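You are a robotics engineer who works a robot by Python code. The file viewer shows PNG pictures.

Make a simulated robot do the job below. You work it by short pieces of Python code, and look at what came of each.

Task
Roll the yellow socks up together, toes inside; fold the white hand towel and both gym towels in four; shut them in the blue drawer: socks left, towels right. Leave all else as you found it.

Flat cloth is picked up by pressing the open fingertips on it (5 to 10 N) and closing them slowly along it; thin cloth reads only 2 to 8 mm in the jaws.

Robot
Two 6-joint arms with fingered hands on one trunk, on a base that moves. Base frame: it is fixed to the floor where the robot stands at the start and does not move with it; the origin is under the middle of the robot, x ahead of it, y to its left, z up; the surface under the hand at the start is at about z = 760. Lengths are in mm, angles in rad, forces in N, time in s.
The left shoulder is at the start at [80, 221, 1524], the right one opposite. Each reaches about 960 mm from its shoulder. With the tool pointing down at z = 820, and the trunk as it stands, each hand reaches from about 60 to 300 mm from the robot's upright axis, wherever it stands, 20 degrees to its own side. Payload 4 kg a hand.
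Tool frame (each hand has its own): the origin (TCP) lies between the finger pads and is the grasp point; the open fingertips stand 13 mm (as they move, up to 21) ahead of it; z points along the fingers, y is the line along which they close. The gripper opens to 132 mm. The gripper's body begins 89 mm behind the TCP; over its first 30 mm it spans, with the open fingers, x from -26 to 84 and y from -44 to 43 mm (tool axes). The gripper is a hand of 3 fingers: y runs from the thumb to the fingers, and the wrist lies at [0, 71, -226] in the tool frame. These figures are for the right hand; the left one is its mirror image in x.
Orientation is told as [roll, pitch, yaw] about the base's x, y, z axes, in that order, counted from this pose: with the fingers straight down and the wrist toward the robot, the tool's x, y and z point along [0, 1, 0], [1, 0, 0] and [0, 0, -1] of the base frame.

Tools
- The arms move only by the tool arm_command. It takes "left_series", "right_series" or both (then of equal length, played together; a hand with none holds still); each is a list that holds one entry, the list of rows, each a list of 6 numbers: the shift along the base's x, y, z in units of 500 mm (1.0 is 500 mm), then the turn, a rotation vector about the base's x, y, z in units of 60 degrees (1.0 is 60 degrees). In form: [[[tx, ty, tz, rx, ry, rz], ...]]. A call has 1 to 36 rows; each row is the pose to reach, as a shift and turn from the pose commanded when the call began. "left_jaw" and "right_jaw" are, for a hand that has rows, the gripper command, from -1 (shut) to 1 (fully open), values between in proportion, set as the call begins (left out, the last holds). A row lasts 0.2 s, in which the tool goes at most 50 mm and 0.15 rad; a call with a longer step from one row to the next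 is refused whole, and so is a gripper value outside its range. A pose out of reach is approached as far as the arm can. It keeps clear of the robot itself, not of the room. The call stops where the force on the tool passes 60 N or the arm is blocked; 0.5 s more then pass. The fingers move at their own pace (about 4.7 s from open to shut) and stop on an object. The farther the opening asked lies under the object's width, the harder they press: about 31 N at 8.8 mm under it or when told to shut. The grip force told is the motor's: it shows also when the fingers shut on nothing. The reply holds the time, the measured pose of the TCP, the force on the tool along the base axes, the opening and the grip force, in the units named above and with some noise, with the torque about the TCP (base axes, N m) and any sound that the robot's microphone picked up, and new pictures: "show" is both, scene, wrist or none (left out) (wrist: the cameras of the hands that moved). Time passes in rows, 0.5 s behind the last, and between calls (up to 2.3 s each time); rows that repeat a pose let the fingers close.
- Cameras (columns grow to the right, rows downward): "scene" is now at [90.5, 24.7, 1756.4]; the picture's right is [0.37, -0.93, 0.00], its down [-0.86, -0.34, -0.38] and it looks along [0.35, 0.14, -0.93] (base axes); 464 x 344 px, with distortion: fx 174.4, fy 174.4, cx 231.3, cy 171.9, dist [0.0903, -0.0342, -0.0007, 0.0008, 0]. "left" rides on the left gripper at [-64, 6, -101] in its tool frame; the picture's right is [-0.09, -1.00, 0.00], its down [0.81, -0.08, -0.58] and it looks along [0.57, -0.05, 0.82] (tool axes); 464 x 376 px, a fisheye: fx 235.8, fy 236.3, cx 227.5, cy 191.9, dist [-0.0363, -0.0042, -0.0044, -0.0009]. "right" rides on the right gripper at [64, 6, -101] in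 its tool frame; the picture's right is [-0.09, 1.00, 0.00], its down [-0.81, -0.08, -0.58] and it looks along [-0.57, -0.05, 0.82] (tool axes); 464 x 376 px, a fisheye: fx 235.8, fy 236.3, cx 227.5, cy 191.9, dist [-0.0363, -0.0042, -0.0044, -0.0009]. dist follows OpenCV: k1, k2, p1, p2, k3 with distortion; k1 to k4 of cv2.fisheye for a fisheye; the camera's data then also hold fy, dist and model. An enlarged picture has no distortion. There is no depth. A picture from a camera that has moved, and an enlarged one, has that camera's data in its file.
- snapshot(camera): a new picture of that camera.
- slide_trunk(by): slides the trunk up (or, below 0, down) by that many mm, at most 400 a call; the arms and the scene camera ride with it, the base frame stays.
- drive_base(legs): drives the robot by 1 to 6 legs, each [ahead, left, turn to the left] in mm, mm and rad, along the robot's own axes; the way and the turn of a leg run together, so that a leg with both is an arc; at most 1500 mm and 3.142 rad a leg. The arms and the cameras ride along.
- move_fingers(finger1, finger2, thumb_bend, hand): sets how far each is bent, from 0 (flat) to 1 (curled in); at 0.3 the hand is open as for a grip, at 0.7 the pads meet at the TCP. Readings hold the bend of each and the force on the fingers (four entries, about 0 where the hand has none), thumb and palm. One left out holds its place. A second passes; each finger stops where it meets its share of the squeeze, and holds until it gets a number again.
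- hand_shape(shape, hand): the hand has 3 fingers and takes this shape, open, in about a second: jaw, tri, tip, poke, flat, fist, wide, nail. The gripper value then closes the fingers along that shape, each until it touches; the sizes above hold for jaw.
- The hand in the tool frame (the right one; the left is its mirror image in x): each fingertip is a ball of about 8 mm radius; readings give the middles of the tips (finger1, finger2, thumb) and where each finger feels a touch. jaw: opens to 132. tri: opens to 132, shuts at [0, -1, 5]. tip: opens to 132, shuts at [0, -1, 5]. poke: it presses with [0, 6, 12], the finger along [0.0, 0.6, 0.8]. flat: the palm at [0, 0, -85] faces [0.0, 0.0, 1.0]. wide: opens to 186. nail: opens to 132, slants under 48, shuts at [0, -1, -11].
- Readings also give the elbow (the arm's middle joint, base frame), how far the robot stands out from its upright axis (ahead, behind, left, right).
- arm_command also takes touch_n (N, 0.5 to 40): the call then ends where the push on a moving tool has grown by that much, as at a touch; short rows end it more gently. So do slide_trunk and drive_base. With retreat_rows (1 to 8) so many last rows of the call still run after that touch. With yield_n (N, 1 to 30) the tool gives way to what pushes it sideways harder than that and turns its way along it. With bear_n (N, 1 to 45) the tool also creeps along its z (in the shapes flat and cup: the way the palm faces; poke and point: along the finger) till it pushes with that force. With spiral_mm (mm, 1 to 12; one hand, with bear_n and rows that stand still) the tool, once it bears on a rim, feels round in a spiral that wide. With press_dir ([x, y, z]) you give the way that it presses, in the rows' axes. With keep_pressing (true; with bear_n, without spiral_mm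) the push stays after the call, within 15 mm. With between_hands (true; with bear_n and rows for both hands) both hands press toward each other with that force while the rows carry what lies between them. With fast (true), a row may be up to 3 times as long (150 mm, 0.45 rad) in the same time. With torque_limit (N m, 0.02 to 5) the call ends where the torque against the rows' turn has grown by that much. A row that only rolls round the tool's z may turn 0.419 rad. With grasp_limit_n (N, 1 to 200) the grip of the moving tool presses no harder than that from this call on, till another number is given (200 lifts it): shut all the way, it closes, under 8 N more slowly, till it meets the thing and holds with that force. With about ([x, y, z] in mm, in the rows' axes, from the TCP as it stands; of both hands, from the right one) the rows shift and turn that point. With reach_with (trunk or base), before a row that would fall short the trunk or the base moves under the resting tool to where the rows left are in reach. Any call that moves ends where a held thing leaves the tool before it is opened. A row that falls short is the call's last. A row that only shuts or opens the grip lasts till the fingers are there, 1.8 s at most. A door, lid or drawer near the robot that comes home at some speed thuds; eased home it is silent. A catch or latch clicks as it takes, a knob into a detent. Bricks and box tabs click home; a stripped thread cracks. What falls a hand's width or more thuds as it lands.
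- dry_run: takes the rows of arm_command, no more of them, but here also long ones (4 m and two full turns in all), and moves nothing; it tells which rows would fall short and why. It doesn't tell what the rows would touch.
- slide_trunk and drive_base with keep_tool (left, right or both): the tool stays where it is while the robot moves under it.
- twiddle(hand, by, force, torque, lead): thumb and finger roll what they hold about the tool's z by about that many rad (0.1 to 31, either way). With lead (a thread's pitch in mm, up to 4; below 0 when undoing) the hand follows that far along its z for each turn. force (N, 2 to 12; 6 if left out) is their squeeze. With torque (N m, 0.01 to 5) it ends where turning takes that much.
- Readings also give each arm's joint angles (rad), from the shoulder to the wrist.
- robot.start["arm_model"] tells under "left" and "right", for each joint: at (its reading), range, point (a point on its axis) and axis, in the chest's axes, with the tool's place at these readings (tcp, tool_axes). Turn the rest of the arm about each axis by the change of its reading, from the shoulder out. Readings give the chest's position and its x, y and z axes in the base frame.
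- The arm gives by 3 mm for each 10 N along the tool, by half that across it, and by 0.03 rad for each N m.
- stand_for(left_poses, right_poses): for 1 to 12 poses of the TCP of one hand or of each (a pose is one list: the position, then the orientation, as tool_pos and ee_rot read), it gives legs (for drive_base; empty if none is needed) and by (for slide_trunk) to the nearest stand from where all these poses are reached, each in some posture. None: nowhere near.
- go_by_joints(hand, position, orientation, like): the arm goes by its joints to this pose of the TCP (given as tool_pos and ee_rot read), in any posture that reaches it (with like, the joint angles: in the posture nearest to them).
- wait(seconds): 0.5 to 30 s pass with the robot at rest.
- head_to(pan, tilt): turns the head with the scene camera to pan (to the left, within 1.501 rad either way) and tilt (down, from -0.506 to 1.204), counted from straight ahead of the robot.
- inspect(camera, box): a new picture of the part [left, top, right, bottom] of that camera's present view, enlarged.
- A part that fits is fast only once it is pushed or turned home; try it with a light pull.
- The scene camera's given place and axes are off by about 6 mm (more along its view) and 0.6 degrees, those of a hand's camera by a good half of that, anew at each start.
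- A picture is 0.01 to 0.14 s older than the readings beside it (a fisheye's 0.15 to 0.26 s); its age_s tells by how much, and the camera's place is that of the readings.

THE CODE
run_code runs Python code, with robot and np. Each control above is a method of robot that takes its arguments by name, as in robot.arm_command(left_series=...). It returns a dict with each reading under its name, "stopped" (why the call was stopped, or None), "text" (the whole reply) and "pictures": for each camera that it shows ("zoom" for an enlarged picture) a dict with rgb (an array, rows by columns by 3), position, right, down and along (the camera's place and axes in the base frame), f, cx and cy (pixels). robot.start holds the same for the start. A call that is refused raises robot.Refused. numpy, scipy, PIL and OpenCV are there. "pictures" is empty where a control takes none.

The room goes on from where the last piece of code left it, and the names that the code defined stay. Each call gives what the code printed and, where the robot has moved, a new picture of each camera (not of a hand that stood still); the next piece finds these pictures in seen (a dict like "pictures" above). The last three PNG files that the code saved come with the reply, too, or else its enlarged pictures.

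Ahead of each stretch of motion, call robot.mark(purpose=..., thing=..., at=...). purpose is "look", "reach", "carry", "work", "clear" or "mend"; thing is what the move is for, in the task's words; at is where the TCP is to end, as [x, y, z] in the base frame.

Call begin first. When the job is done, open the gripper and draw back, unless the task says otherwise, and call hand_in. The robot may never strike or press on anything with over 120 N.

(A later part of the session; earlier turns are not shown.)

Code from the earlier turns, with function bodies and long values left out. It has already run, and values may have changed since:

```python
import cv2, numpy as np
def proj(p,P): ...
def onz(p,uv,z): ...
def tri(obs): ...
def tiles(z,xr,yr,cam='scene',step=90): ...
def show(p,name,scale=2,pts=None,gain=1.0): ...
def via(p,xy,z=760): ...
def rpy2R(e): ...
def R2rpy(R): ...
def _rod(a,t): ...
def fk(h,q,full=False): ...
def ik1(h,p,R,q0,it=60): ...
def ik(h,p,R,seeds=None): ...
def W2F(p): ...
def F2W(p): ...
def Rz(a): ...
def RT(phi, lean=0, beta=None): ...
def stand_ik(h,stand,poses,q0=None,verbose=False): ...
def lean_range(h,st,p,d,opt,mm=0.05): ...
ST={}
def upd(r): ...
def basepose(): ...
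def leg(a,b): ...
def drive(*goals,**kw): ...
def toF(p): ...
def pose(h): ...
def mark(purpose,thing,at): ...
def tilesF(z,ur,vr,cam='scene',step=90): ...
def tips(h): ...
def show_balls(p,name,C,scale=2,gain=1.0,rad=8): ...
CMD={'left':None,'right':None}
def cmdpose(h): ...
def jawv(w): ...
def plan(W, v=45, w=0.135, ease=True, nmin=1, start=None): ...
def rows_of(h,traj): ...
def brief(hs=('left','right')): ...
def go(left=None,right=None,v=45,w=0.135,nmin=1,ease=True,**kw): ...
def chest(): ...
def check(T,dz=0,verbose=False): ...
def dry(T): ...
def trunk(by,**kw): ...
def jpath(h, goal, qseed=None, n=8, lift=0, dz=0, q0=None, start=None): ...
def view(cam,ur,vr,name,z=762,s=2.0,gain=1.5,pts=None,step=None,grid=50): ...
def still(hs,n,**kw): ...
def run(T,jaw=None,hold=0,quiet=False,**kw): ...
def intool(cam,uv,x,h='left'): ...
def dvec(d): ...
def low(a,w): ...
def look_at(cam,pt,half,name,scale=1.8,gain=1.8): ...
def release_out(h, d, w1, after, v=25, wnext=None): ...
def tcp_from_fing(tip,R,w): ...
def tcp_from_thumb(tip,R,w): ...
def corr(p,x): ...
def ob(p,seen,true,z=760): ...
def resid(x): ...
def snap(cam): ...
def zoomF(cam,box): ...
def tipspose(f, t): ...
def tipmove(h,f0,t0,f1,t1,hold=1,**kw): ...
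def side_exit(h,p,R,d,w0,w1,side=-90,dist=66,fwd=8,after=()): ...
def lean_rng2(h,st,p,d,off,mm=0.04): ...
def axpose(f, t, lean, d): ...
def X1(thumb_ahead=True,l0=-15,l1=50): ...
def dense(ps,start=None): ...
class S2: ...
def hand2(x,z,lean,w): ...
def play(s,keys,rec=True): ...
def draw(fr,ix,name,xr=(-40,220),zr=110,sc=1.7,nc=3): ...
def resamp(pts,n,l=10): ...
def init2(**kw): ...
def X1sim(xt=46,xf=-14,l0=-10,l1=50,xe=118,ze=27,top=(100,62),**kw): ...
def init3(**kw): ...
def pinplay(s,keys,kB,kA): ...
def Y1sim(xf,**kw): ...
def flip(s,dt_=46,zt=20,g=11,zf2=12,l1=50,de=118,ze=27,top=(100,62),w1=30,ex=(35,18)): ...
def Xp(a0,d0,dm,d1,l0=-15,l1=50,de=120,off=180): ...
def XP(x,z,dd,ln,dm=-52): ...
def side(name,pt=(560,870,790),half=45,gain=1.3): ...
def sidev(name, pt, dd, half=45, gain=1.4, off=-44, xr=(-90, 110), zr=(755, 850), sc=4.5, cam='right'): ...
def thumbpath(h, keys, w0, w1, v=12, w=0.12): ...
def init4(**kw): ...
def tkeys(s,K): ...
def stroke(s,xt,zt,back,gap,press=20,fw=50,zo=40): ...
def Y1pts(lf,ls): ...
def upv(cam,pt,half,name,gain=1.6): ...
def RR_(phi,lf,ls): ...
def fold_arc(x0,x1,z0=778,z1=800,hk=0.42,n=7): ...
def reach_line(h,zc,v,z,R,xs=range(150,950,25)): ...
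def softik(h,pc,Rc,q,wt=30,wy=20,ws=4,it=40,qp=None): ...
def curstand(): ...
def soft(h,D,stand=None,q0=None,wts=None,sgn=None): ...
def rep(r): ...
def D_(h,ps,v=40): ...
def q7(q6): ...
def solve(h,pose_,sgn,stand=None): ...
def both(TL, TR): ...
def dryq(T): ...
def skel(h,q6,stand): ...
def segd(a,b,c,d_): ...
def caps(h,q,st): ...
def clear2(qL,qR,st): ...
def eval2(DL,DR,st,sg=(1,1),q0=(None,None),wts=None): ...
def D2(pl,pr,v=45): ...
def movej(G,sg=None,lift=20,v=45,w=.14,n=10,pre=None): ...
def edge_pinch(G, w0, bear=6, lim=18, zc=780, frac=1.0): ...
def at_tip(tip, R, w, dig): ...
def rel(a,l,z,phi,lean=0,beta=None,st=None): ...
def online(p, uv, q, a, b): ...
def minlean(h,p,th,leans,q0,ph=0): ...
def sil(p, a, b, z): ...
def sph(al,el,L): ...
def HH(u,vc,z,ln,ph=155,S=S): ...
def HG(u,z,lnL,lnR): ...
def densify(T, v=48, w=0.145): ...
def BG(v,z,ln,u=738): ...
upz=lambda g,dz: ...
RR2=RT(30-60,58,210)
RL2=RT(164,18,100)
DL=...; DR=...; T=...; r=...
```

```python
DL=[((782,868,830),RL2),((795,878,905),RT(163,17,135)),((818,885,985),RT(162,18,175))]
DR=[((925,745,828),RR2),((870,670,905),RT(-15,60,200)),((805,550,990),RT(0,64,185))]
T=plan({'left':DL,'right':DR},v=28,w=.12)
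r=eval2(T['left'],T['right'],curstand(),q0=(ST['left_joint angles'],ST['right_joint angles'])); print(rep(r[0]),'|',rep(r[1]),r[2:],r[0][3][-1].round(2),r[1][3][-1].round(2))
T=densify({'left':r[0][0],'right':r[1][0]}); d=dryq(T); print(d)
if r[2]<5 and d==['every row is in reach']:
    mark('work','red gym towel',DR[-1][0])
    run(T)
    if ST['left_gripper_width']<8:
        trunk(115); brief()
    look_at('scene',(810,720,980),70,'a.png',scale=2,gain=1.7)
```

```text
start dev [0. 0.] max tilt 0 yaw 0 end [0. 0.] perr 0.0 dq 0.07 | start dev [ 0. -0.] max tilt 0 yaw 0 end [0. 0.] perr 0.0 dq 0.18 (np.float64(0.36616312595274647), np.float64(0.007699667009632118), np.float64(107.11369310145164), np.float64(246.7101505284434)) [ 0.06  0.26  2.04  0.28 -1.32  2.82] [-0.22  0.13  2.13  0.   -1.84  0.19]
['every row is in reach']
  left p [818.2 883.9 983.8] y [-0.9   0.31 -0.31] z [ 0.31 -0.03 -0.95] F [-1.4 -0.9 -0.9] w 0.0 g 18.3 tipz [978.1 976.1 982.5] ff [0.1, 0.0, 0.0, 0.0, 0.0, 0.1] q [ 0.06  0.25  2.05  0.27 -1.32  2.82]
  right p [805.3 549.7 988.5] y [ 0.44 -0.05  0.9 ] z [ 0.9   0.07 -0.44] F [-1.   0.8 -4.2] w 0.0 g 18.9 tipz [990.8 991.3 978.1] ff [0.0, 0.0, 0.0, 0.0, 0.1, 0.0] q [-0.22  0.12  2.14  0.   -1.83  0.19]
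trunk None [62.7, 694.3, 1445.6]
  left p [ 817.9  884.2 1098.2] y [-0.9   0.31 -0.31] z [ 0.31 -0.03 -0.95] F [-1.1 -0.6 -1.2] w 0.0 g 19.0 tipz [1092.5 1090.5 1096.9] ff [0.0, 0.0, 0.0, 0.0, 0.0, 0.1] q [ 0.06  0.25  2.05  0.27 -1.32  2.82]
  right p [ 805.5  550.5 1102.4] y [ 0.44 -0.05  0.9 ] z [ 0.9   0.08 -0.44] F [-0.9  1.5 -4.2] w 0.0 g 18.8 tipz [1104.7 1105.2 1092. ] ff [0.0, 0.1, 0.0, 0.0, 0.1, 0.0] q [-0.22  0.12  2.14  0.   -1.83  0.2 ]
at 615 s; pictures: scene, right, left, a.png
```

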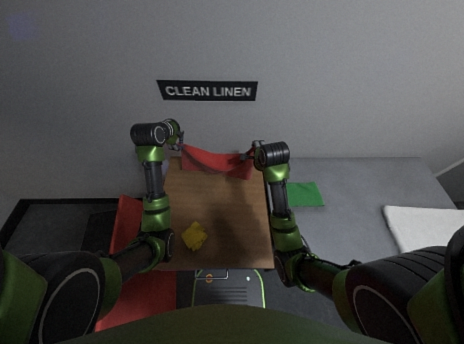

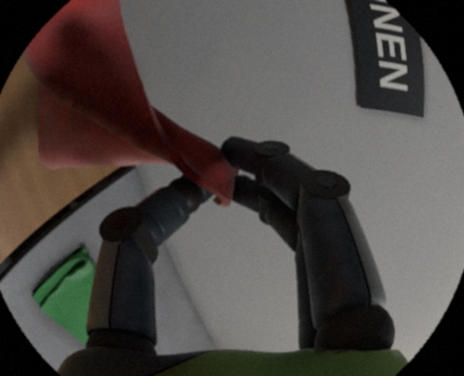

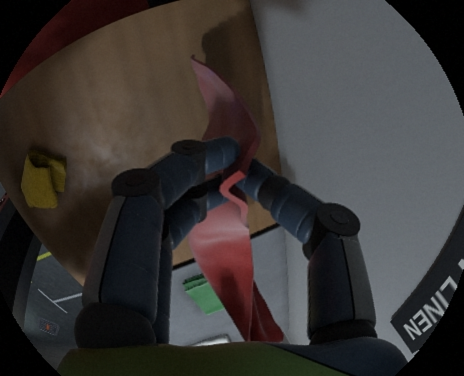

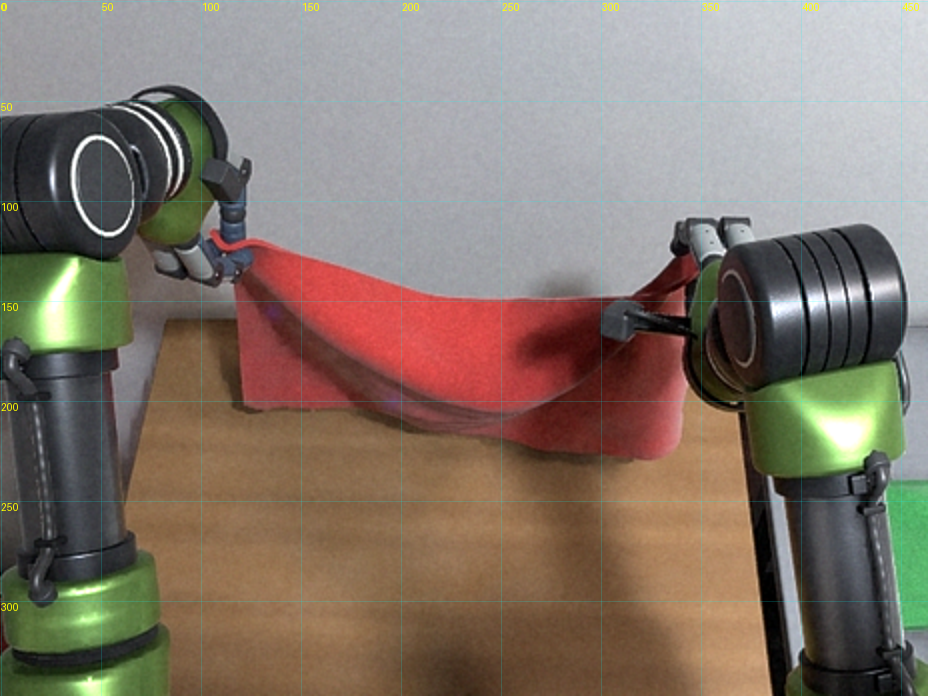

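```python
pL,RLh=cmdpose('left'); pR,RRh=cmdpose('right'); RLh=RT(162,18,175); RRh=RT(0,64,185)
mark('work','red gym towel',(805,520,1105))
go(left=[((818,910,1100),RLh)],right=[((805,520,1105),RRh)],v=12,hold=2)
S1=look_at('scene',(810,720,980),70,'a.png',scale=2,gain=1.7)
show(snap('left'),'b.png',2,gain=1.6); show(snap('right'),'c.png',2,gain=1.6)
```

```text
note: ['left_mean force: [-0.99, -1.32, -1.15]', 'right_mean force: [-0.15, 1.03, -4.05]']
  left p [ 818.8  909.8 1100.7] y [-0.9   0.31 -0.31] z [ 0.31 -0.03 -0.95] F [-1.3 -1.3 -1. ] w 0.0 g 18.8 tipz [1095.  1093.  1099.4] ff [0.1, 0.1, 0.0, 0.0, 0.1, 0.0] q [ 0.12  0.26  2.04  0.33 -1.34  2.78]
  right p [ 805.5  519.9 1105.2] y [ 0.44 -0.04  0.9 ] z [ 0.9   0.08 -0.44] F [ 0.2  1.2 -3.9] w 0.0 g 19.3 tipz [1107.4 1108.1 1094.8] ff [0.0, 0.1, 0.0, 0.1, 0.1, 0.0] q [-0.14  0.11  2.16  0.03 -1.85  0.12]
at 617 s; pictures: scene, right, left, a.png, b.png, c.png
```

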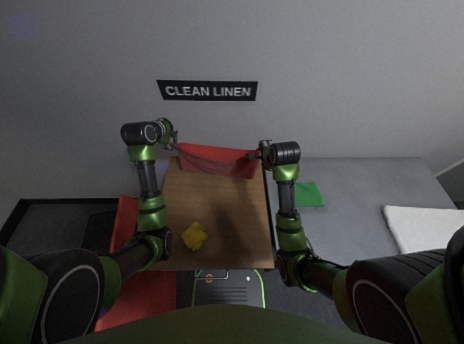

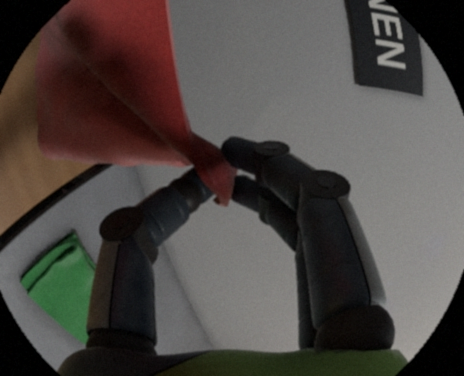

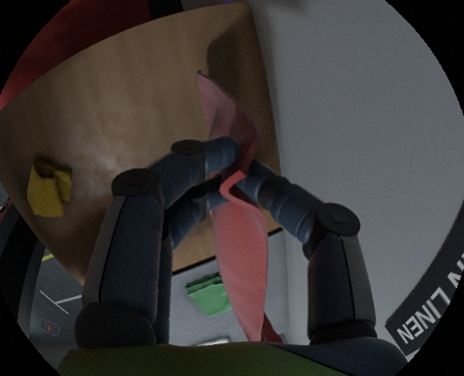

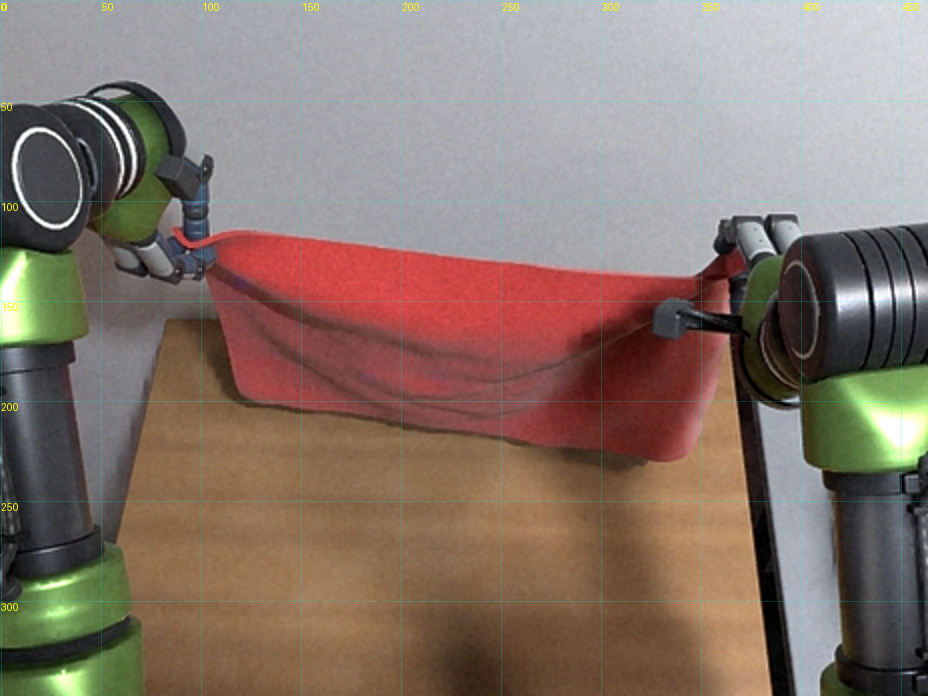

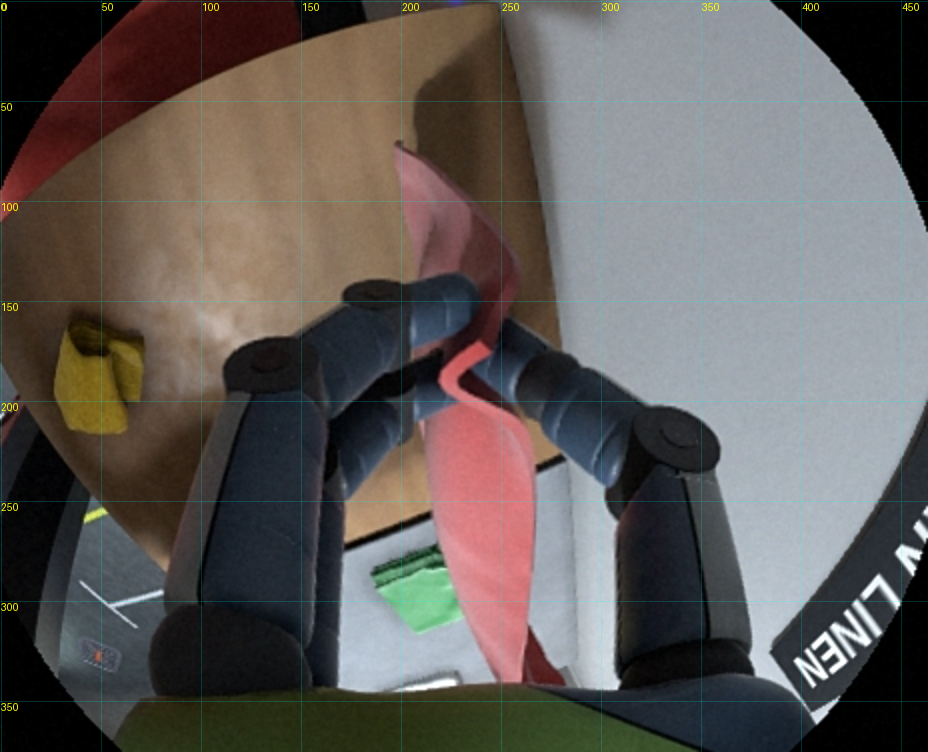

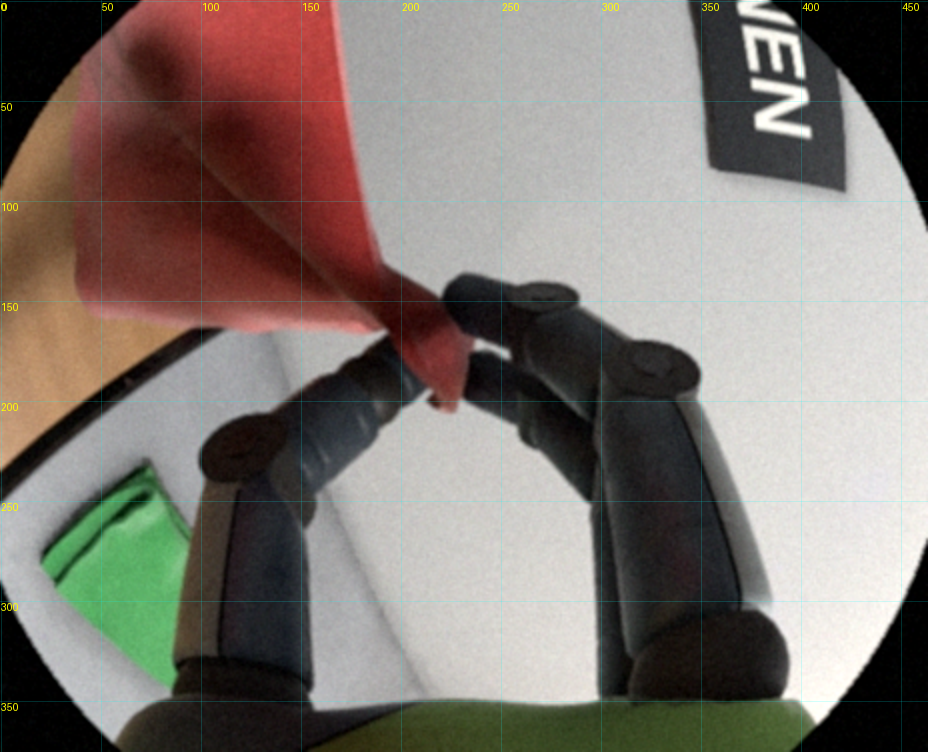

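```python
Z1=zoomF('right',[140,90,270,220]); show(Z1,'a.png',2,gain=2.0)
Z2=look_at('scene',(810,545,1085),20,'b.png',scale=2,gain=2.0)
Z3=zoomF('left',[210,270,310,376]); show(Z3,'c.png',1.6,gain=2.0)
```

```text
at 617 s; pictures: a.png, b.png, c.png
```

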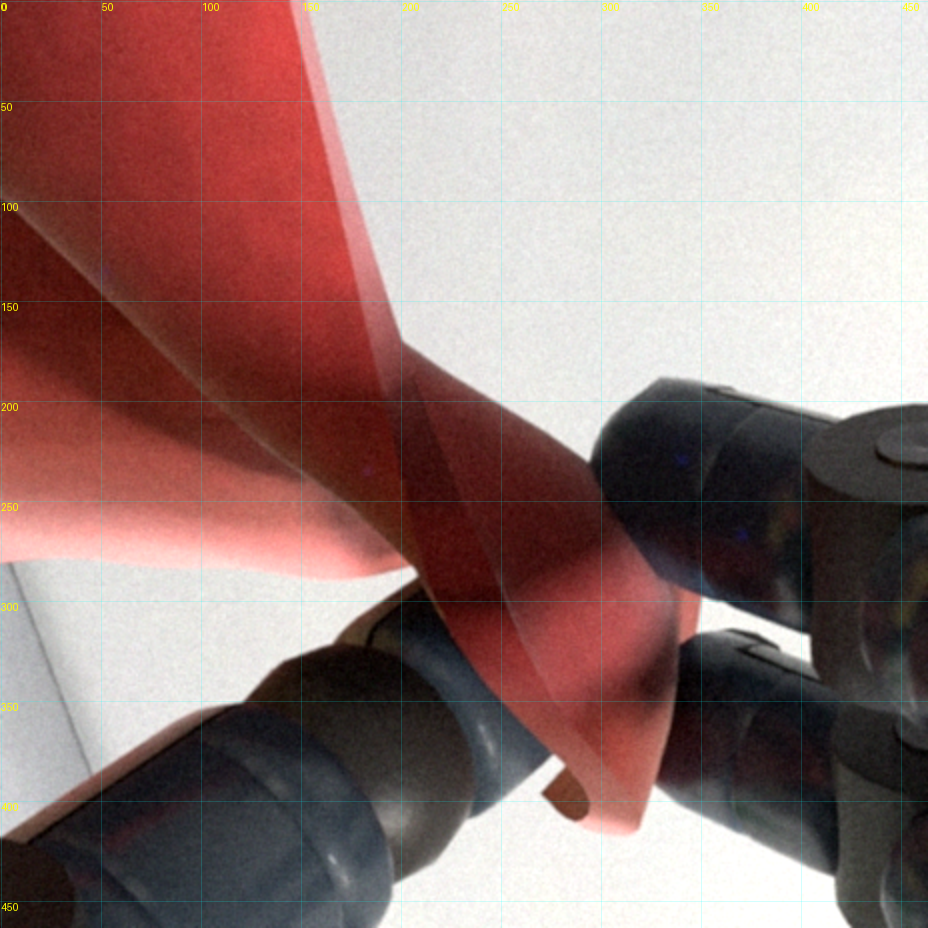

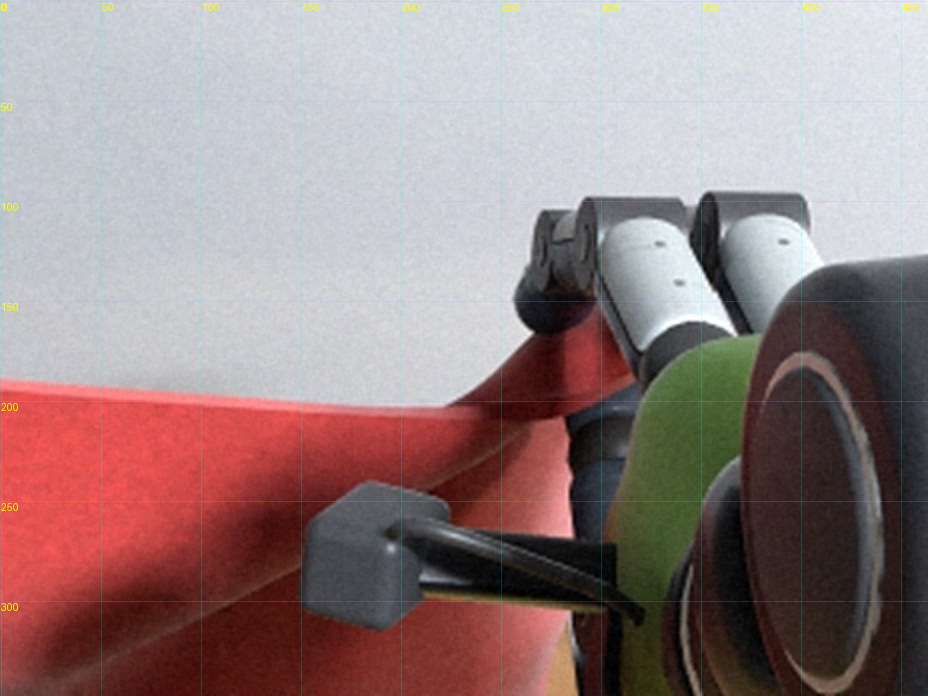

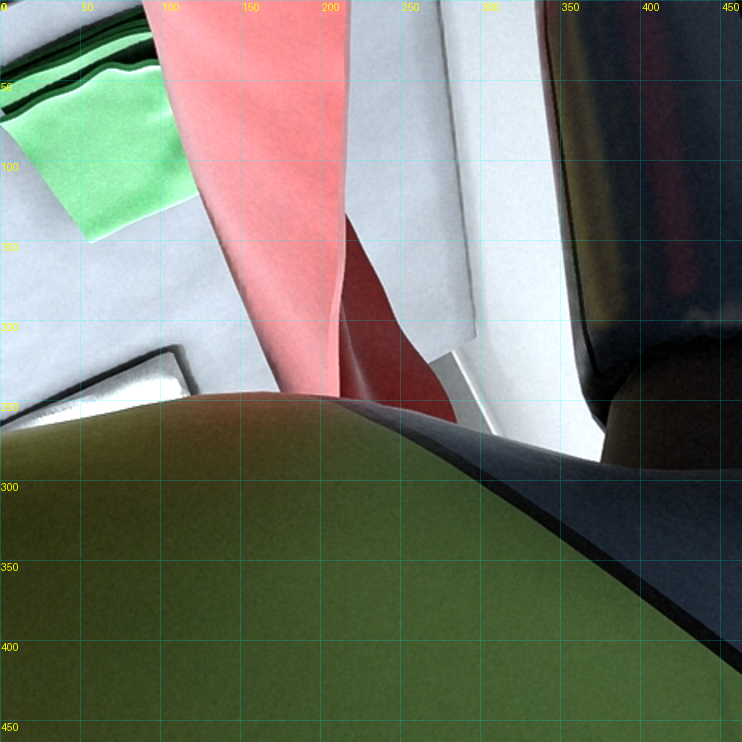

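```python
go(left=[((816,917,1102),RLh)],right=[((808,511,1103),RRh)],v=6,hold=3)
S1=look_at('scene',(810,720,980),70,'a.png',scale=2,gain=1.7)
```

```text
note: ['left_mean force: [-0.84, -1.84, -1.24]', 'right_mean force: [-0.73, 1.59, -4.29]']
  left p [ 816.3  916.7 1102.9] y [-0.9   0.31 -0.31] z [ 0.31 -0.03 -0.95] F [-1.3 -1.6 -1.2] w 0.0 g 18.5 tipz [1097.2 1095.2 1101.6] ff [0.0, 0.0, 0.1, 0.1, 0.0, 0.0] q [ 0.14  0.26  2.05  0.34 -1.35  2.76]
  right p [ 808.3  511.5 1102.8] y [ 0.44 -0.04  0.9 ] z [ 0.9   0.08 -0.44] F [-0.5  2.3 -4.1] w 0.0 g 18.9 tipz [1105.  1105.3 1092.4] ff [0.0, 0.0, 0.0, 0.0, 0.0, 0.1] q [-0.12  0.11  2.15  0.04 -1.84  0.1 ]
at 620 s; pictures: scene, right, left, a.png
```

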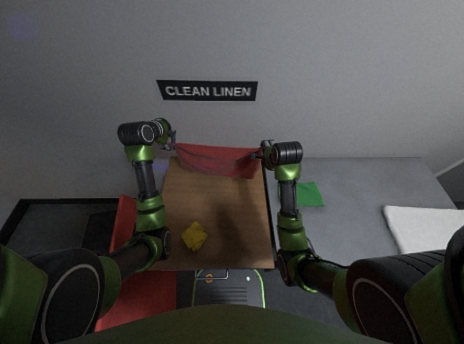

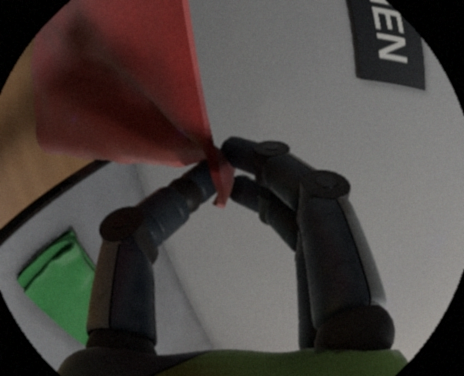

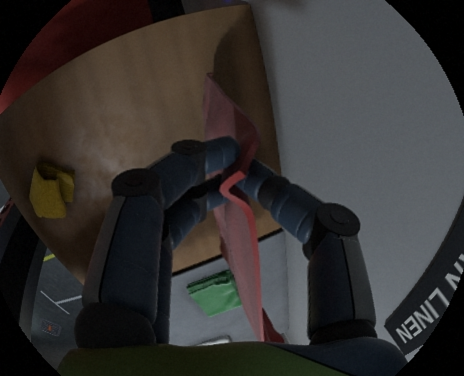

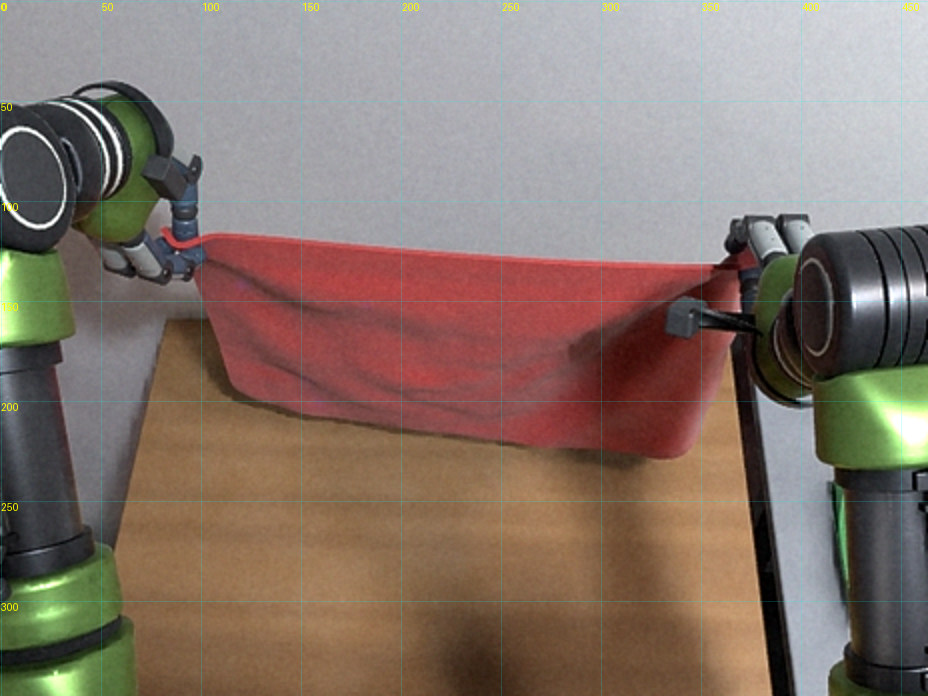

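```python
Z1=zoomF('left',[170,50,280,160]); show(Z1,'b.png',1.8,gain=2.0)
Z2=zoomF('right',[10,40,170,200]); show(Z2,'c.png',1.8,gain=2.0)
pl=snap('left'); pr=snap('right')
print(tri([(S1,(117,192)),(pl,(208,73))]), tri([(S1,(335,228)),(pr,(40,148))]))
for uv in [(117,192),(150,204),(230,217),(300,225),(335,228),(348,215)]:
    print(uv,[onz(S1,np.array([uv]),z)[0].round(0).tolist() for z in (763,800,830)])
print(proj(S1,np.array([[812,930,825],[812,715,825],[812,490,825]])))
```

```text
(array([874.47, 943.76, 839.32]), [3.7195781317512107, 3.7195781317510765]) (array([806.74, 537.31, 819.35]), [3.38177528044577, 3.3817752804457317])
(117, 192) [[923.0, 971.0, 763.0], [898.0, 959.0, 800.0], [878.0, 949.0, 830.0]]
(150, 204) [[895.0, 901.0, 763.0], [871.0, 891.0, 800.0], [851.0, 884.0, 830.0]]
(230, 217) [[865.0, 739.0, 763.0], [842.0, 736.0, 800.0], [823.0, 734.0, 830.0]]
(300, 225) [[847.0, 601.0, 763.0], [825.0, 604.0, 800.0], [807.0, 606.0, 830.0]]
(335, 228) [[840.0, 532.0, 763.0], [819.0, 538.0, 800.0], [801.0, 542.0, 830.0]]
(348, 215) [[871.0, 504.0, 763.0], [848.0, 511.0, 800.0], [829.0, 516.0, 830.0]]
[[122.72 223.27]
 [240.31 223.77]
 [362.71 224.28]]
at 620 s; pictures: b.png, c.png
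```

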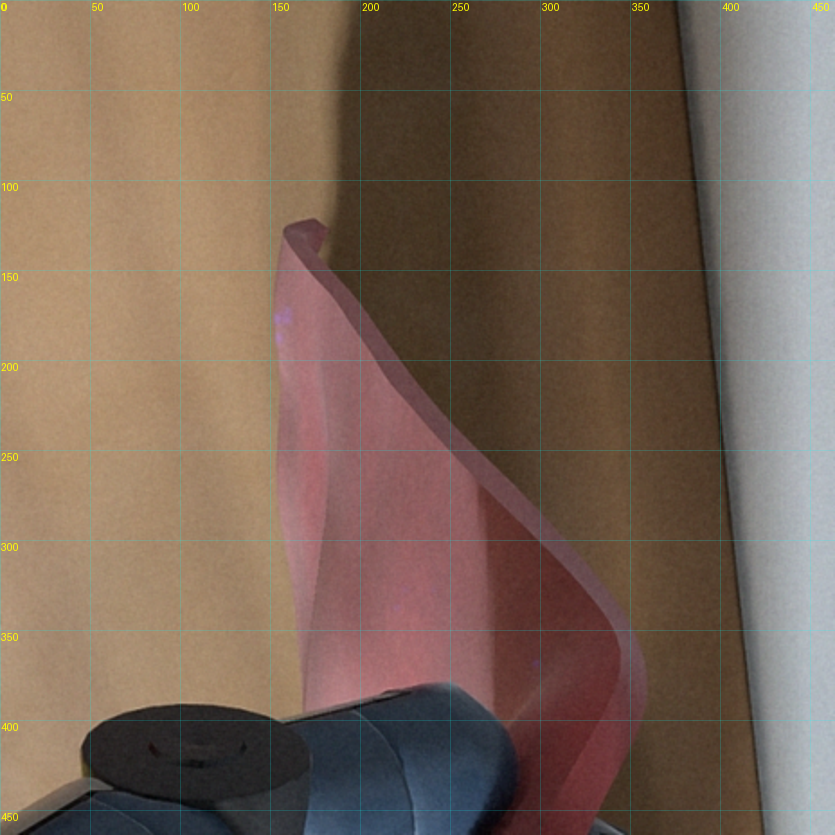

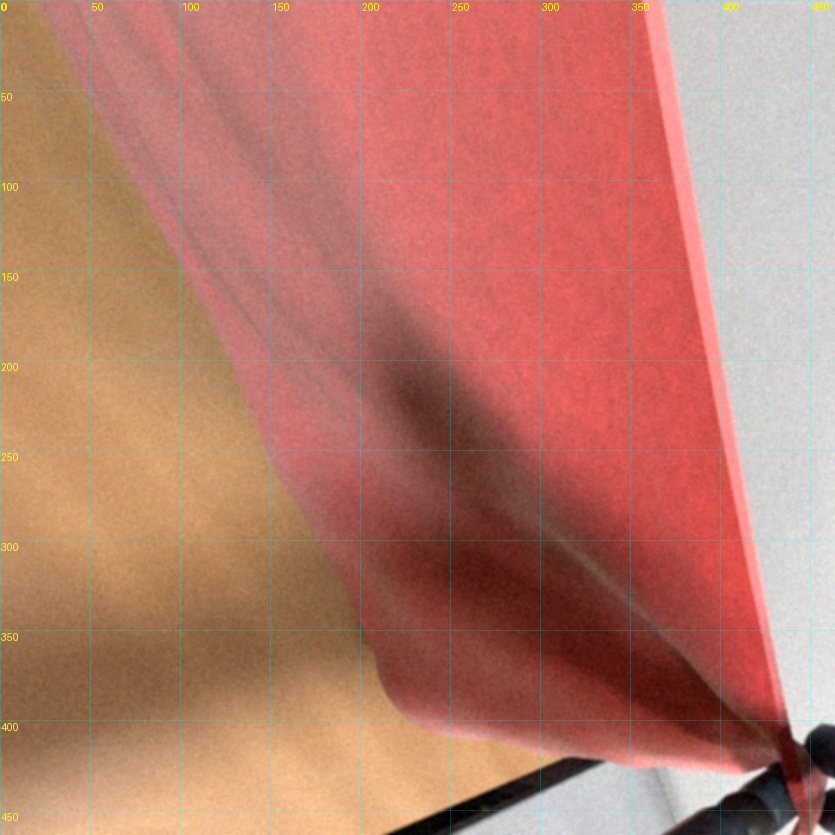

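```python
Z3=zoomF('left',[215,260,315,360]); 
pts=[[u,515,z] for u in (812,862) for z in (830,900,1000)]
show(Z3,'a.png',1.8,gain=2.0,pts=pts); print(proj(Z3,np.array(pts,float)).round(0))
Z2=look_at('scene',(830,540,930),24,'b.png',scale=2,gain=2.0)
```

```text
[[ 79.  -2.]
 [109.  69.]
 [163. 202.]
 [135. -26.]
 [170.  42.]
 [235. 168.]]
at 620 s; pictures: a.png, b.png
```

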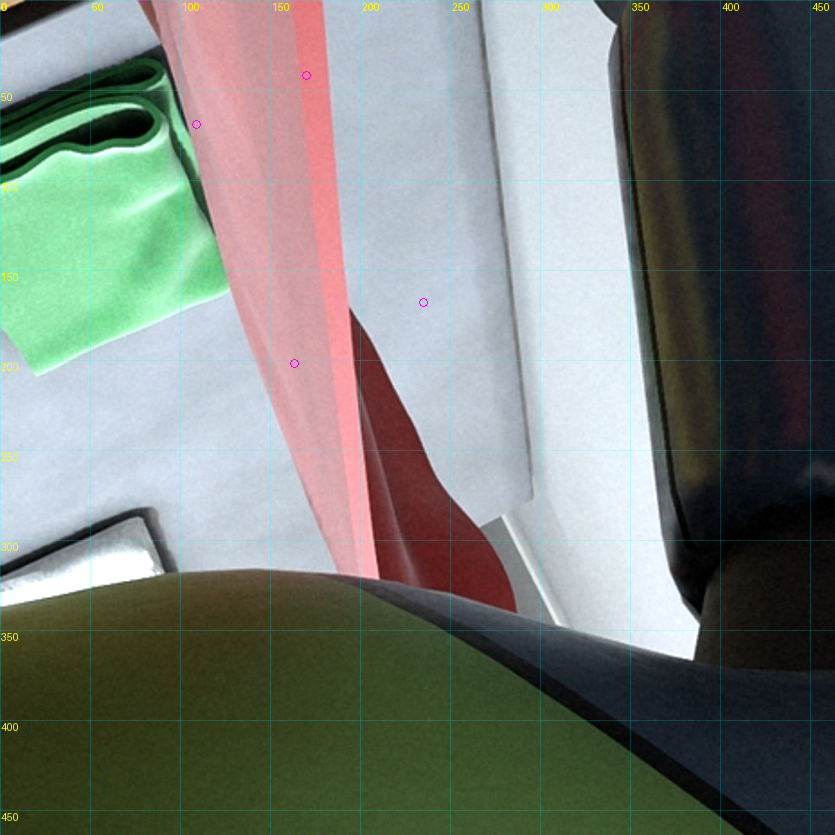

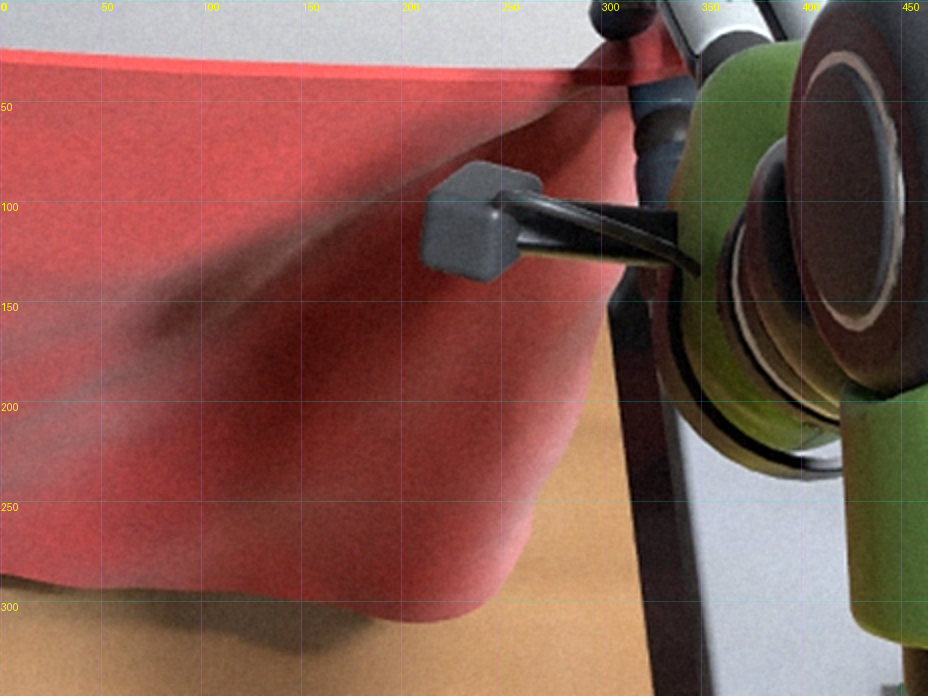

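```python
u0=585
for zc in (1446,1500,1550):
    for ub in (-60,-20,20):
        st=(ub,669,0,zc); out=[]
        for (u,z) in [(u0+8,1068),(u0+55,1015),(u0+115,962)]:
            best=None
            for ln in range(10,75,5):
                q,dev,pe=solve('right',((u,511,z),RT(-8,ln,180)),1,st)
                if np.abs(dev).max()<2.5 and pe<1: best=ln;break
            out.append(best)
        q,dev,pe=solve('right',((u0+175,511,925),RT(-5,40,180)),1,st); q2,dev2,pe2=solve('left',((u0+175,917,925),RT(165,22,180)),1,st)
        print(zc,ub,out,'far',dev.round(),round(pe,1),dev2.round(),round(pe2,1))
```

```text
1446 -60 [55, 45, 20] far [ 1. -0.] 0.0 [0. 0.] 0.0
1446 -20 [60, 50, 35] far [0. 0.] 0.0 [0. 0.] 0.0
1446 20 [60, 50, 40] far [0. 0.] 0.0 [0. 0.] 0.0
1500 -60 [50, 35, 25] far [10. -0.] 6.0 [ 0. -0.] 0.0
1500 -20 [50, 40, 15] far [0. 0.] 0.0 [0. 0.] 0.0
1500 20 [50, 45, 30] far [0. 0.] 0.0 [0. 0.] 0.0
1550 -60 [40, 10, 35] far [26. -2.] 26.4 [13. -5.] 17.4
1550 -20 [45, 30, 20] far [10. -0.] 0.4 [ 0. -0.] 0.0
1550 20 [45, 35, 10] far [0. 0.] 0.0 [0. 0.] 0.0
at 620 s; pictures: none, as the robot has not moved
```

```python
mark('work','red gym towel',(590,511,1090))
drive((0,675,0)); CMD['left']=CMD['right']=None
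trunk(74,keep_tool='both'); brief()
DL=[((592,919,1092),RT(168,15,180))]; DR=[((588,511,1092),RT(-10,48,180))]
T=plan({'left':DL,'right':DR},v=15,w=.08)
r=eval2(T['left'],T['right'],curstand(),q0=(ST['left_joint angles'],ST['right_joint angles'])); print(rep(r[0]),'|',rep(r[1]),r[2:])
T=densify({'left':r[0][0],'right':r[1][0]}); d=dryq(T); print(d)
if r[2]<8 and d==['every row is in reach']:
    run(T,hold=2)
S1=look_at('scene',(590,720,980),70,'a.png',scale=2,gain=1.7)
Z3=zoomF('left',[130,40,330,376]); show(Z3,'b.png',1.8,gain=2.0)
```

```text
drive [[-193.67    7.1     0.  ]] stopped None -> [ -1.8 675.    0.2]
trunk None [-125.3, 665.3, 1519.5]
  left p [ 624.8  927.8 1101.8] y [-0.9  0.3 -0.3] z [ 0.31 -0.03 -0.95] F [-1.  -1.7 -1.2] w 0.0 g 18.7 tipz [1096.1 1094.1 1100.4] ff [0.0, 0.0, 0.0, 0.0, 0.1, 0.0] q [ 0.14  0.16  1.94  0.37 -1.16  2.69]
  right p [ 618.9  521.8 1102.7] y [ 0.44 -0.04  0.9 ] z [ 0.89  0.08 -0.44] F [ 0.3  2.  -4.4] w 0.0 g 19.0 tipz [1104.9 1105.2 1092.3] ff [0.0, 0.1, 0.0, 0.0, 0.1, 0.0] q [-0.12  0.02  2.02  0.04 -1.62  0.09]
start dev [0. 0.] max tilt 0 yaw 0 end [0. 0.] perr 0.0 dq 0.03 | start dev [ 0. -0.] max tilt 4 yaw 1 end [4. 1.] perr 0.0 dq 0.07 (np.float64(3.8214940693222745), np.float64(0.03468382154917422), np.float64(276.98516656787086), np.float64(241.03972598687767))
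['every row is in reach']
  note: ['left_mean force: [-0.93, -1.48, -1.01]', 'right_mean force: [0.05, 1.92, -3.56]']
  left p [ 592.4  918.9 1093.2] y [-0.94  0.21 -0.26] z [ 0.26 -0.01 -0.96] F [-1.2 -1.4 -0.9] w 0.0 g 18.4 tipz [1087.5 1085.8 1091.4] ff [0.0, 0.0, 0.0, 0.1, 0.0, 0.0] q [ 0.09  0.09  2.02  0.24 -1.18  2.83]
  right p [ 588.8  511.5 1091.7] y [ 0.61 -0.18  0.77] z [ 0.79 -0.01 -0.62] F [ 0.4  1.7 -3.5] w 0.0 g 18.3 tipz [1092.7 1091.4 1081.5] ff [0.0, 0.0, 0.0, 0.0, 0.0, 0.1] q [-0.12  0.05  2.04  0.09 -1.87  0.29]
at 629 s; pictures: scene, right, left, a.png, b.png
```

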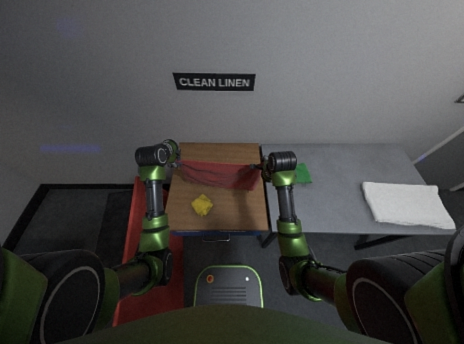

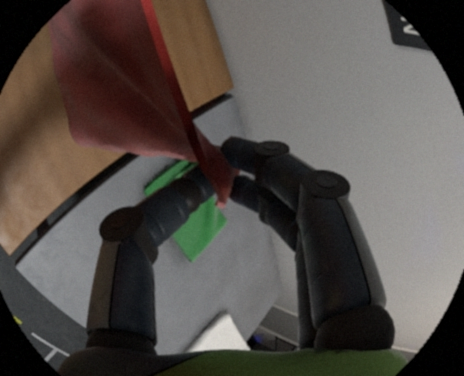

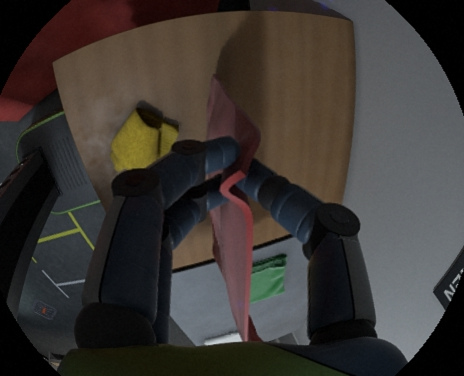

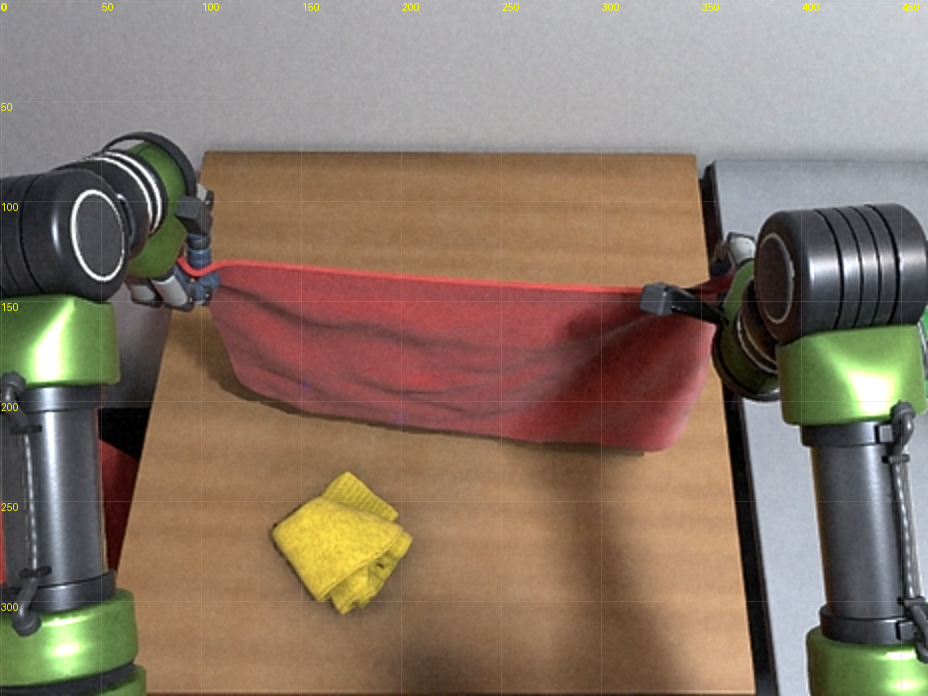

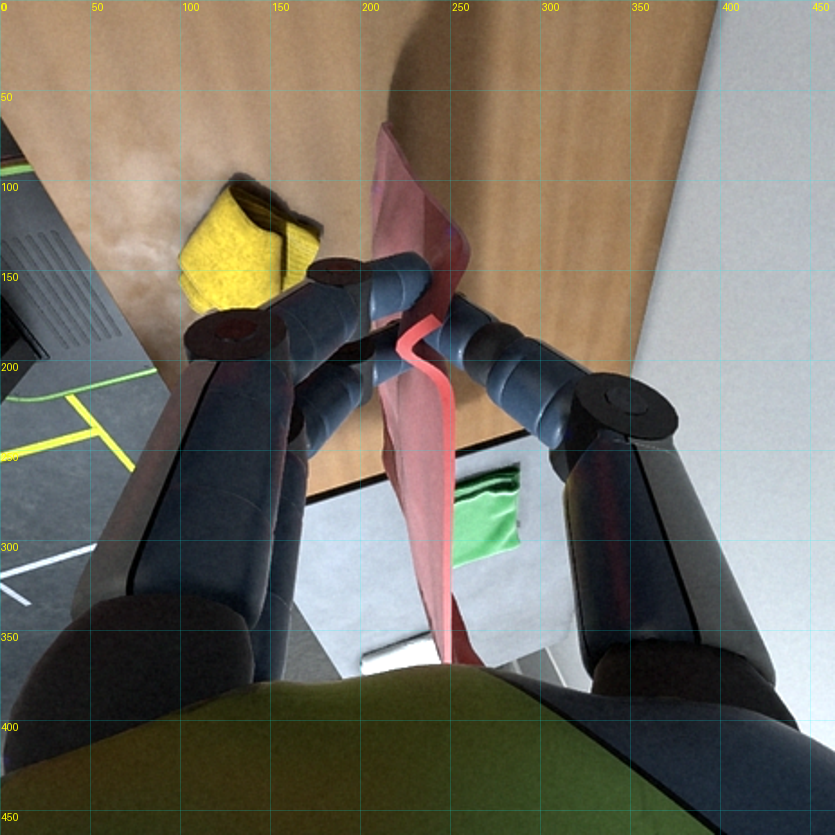

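```python
print(tri([(S1,(118,190)),(Z3,(213,70))]))
for uv in [(118,190),(150,205),(230,216),(300,223),(330,224),(345,205)]:
    print(uv,[onz(S1,np.array([uv]),z)[0].round(0).tolist() for z in (800,820,840)])
u0=585
Wp=[(u0+12,1068),(u0+55,1015),(u0+115,962),(u0+175,925)]
DL=[((u+3,919,z),RT(168,ln,180)) for (u,z),ln in zip(Wp,(14,12,12,18))]
DR=[((u-2,511,z),RT(-8,ln,180)) for (u,z),ln in zip(Wp,(48,38,28,28))]
T=plan({'left':DL,'right':DR},v=22,w=.1)
r=eval2(T['left'],T['right'],curstand(),q0=(ST['left_joint angles'],ST['right_joint angles'])); print(rep(r[0]),'|',rep(r[1]),r[2:])
T=densify({'left':r[0][0],'right':r[1][0]}); d=dryq(T); print(d,len(T['left']))
```

```text
(array([639.89, 945.66, 844.76]), [2.4349579599466695, 2.4349579599469116])
(118, 190) [[664.0, 960.0, 800.0], [652.0, 954.0, 820.0], [641.0, 949.0, 840.0]]
(150, 205) [[630.0, 892.0, 800.0], [619.0, 887.0, 820.0], [608.0, 883.0, 840.0]]
(230, 216) [[607.0, 731.0, 800.0], [596.0, 730.0, 820.0], [586.0, 729.0, 840.0]]
(300, 223) [[593.0, 594.0, 800.0], [583.0, 595.0, 820.0], [572.0, 597.0, 840.0]]
(330, 224) [[591.0, 535.0, 800.0], [581.0, 538.0, 820.0], [571.0, 541.0, 840.0]]
(345, 205) [[634.0, 502.0, 800.0], [623.0, 506.0, 820.0], [612.0, 509.0, 840.0]]
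start dev [ 0. -0.] max tilt 0 yaw 1 end [ 0. -1.] perr 0.0 dq 0.13 | start dev [0. 0.] max tilt 4 yaw 0 end [4. 0.] perr 0.1 dq 0.26 (np.float64(3.9082651171267133), np.float64(0.09530466802513574), np.float64(272.48477524829985), np.float64(246.1867058028317))
['every row is in reach'] 13
at 629 s; pictures: scene
```

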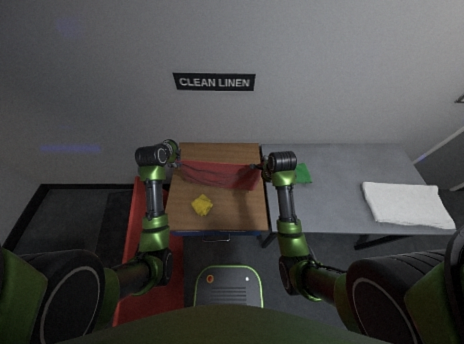

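```python
mark('work','red gym towel',DR[-1][0])
run(T)
view('scene',(520,860),(440,1000),'a.png',z=764,s=1.7)
show(snap('left'),'b.png',2,gain=1.6); show(snap('right'),'c.png',2,gain=1.8)
```

```text
left p [762.2 919.2 926. ] y [-0.93  0.19 -0.3 ] z [ 0.31  0.   -0.95] F [-1.2 -1.5 -1.1] w 0.0 g 19.3 tipz [920.3 918.4 924.6] ff [0.0, 0.0, 0.1, 0.0, 0.0, 0.0] q [ 0.06  0.49  0.94  0.4  -0.46  2.59]
  right p [759.9 511.9 923.7] y [ 0.84 -0.14  0.52] z [ 0.53  0.   -0.85] F [ 0.1  1.7 -2.5] w 0.0 g 19.7 tipz [921.2 921.1 914.6] ff [0.1, 0.1, 0.0, 0.1, 0.0, 0.0] q [-0.07  0.82  0.44  0.1  -1.4   0.16]
at 633 s; pictures: scene, right, left, a.png, b.png, c.png
```

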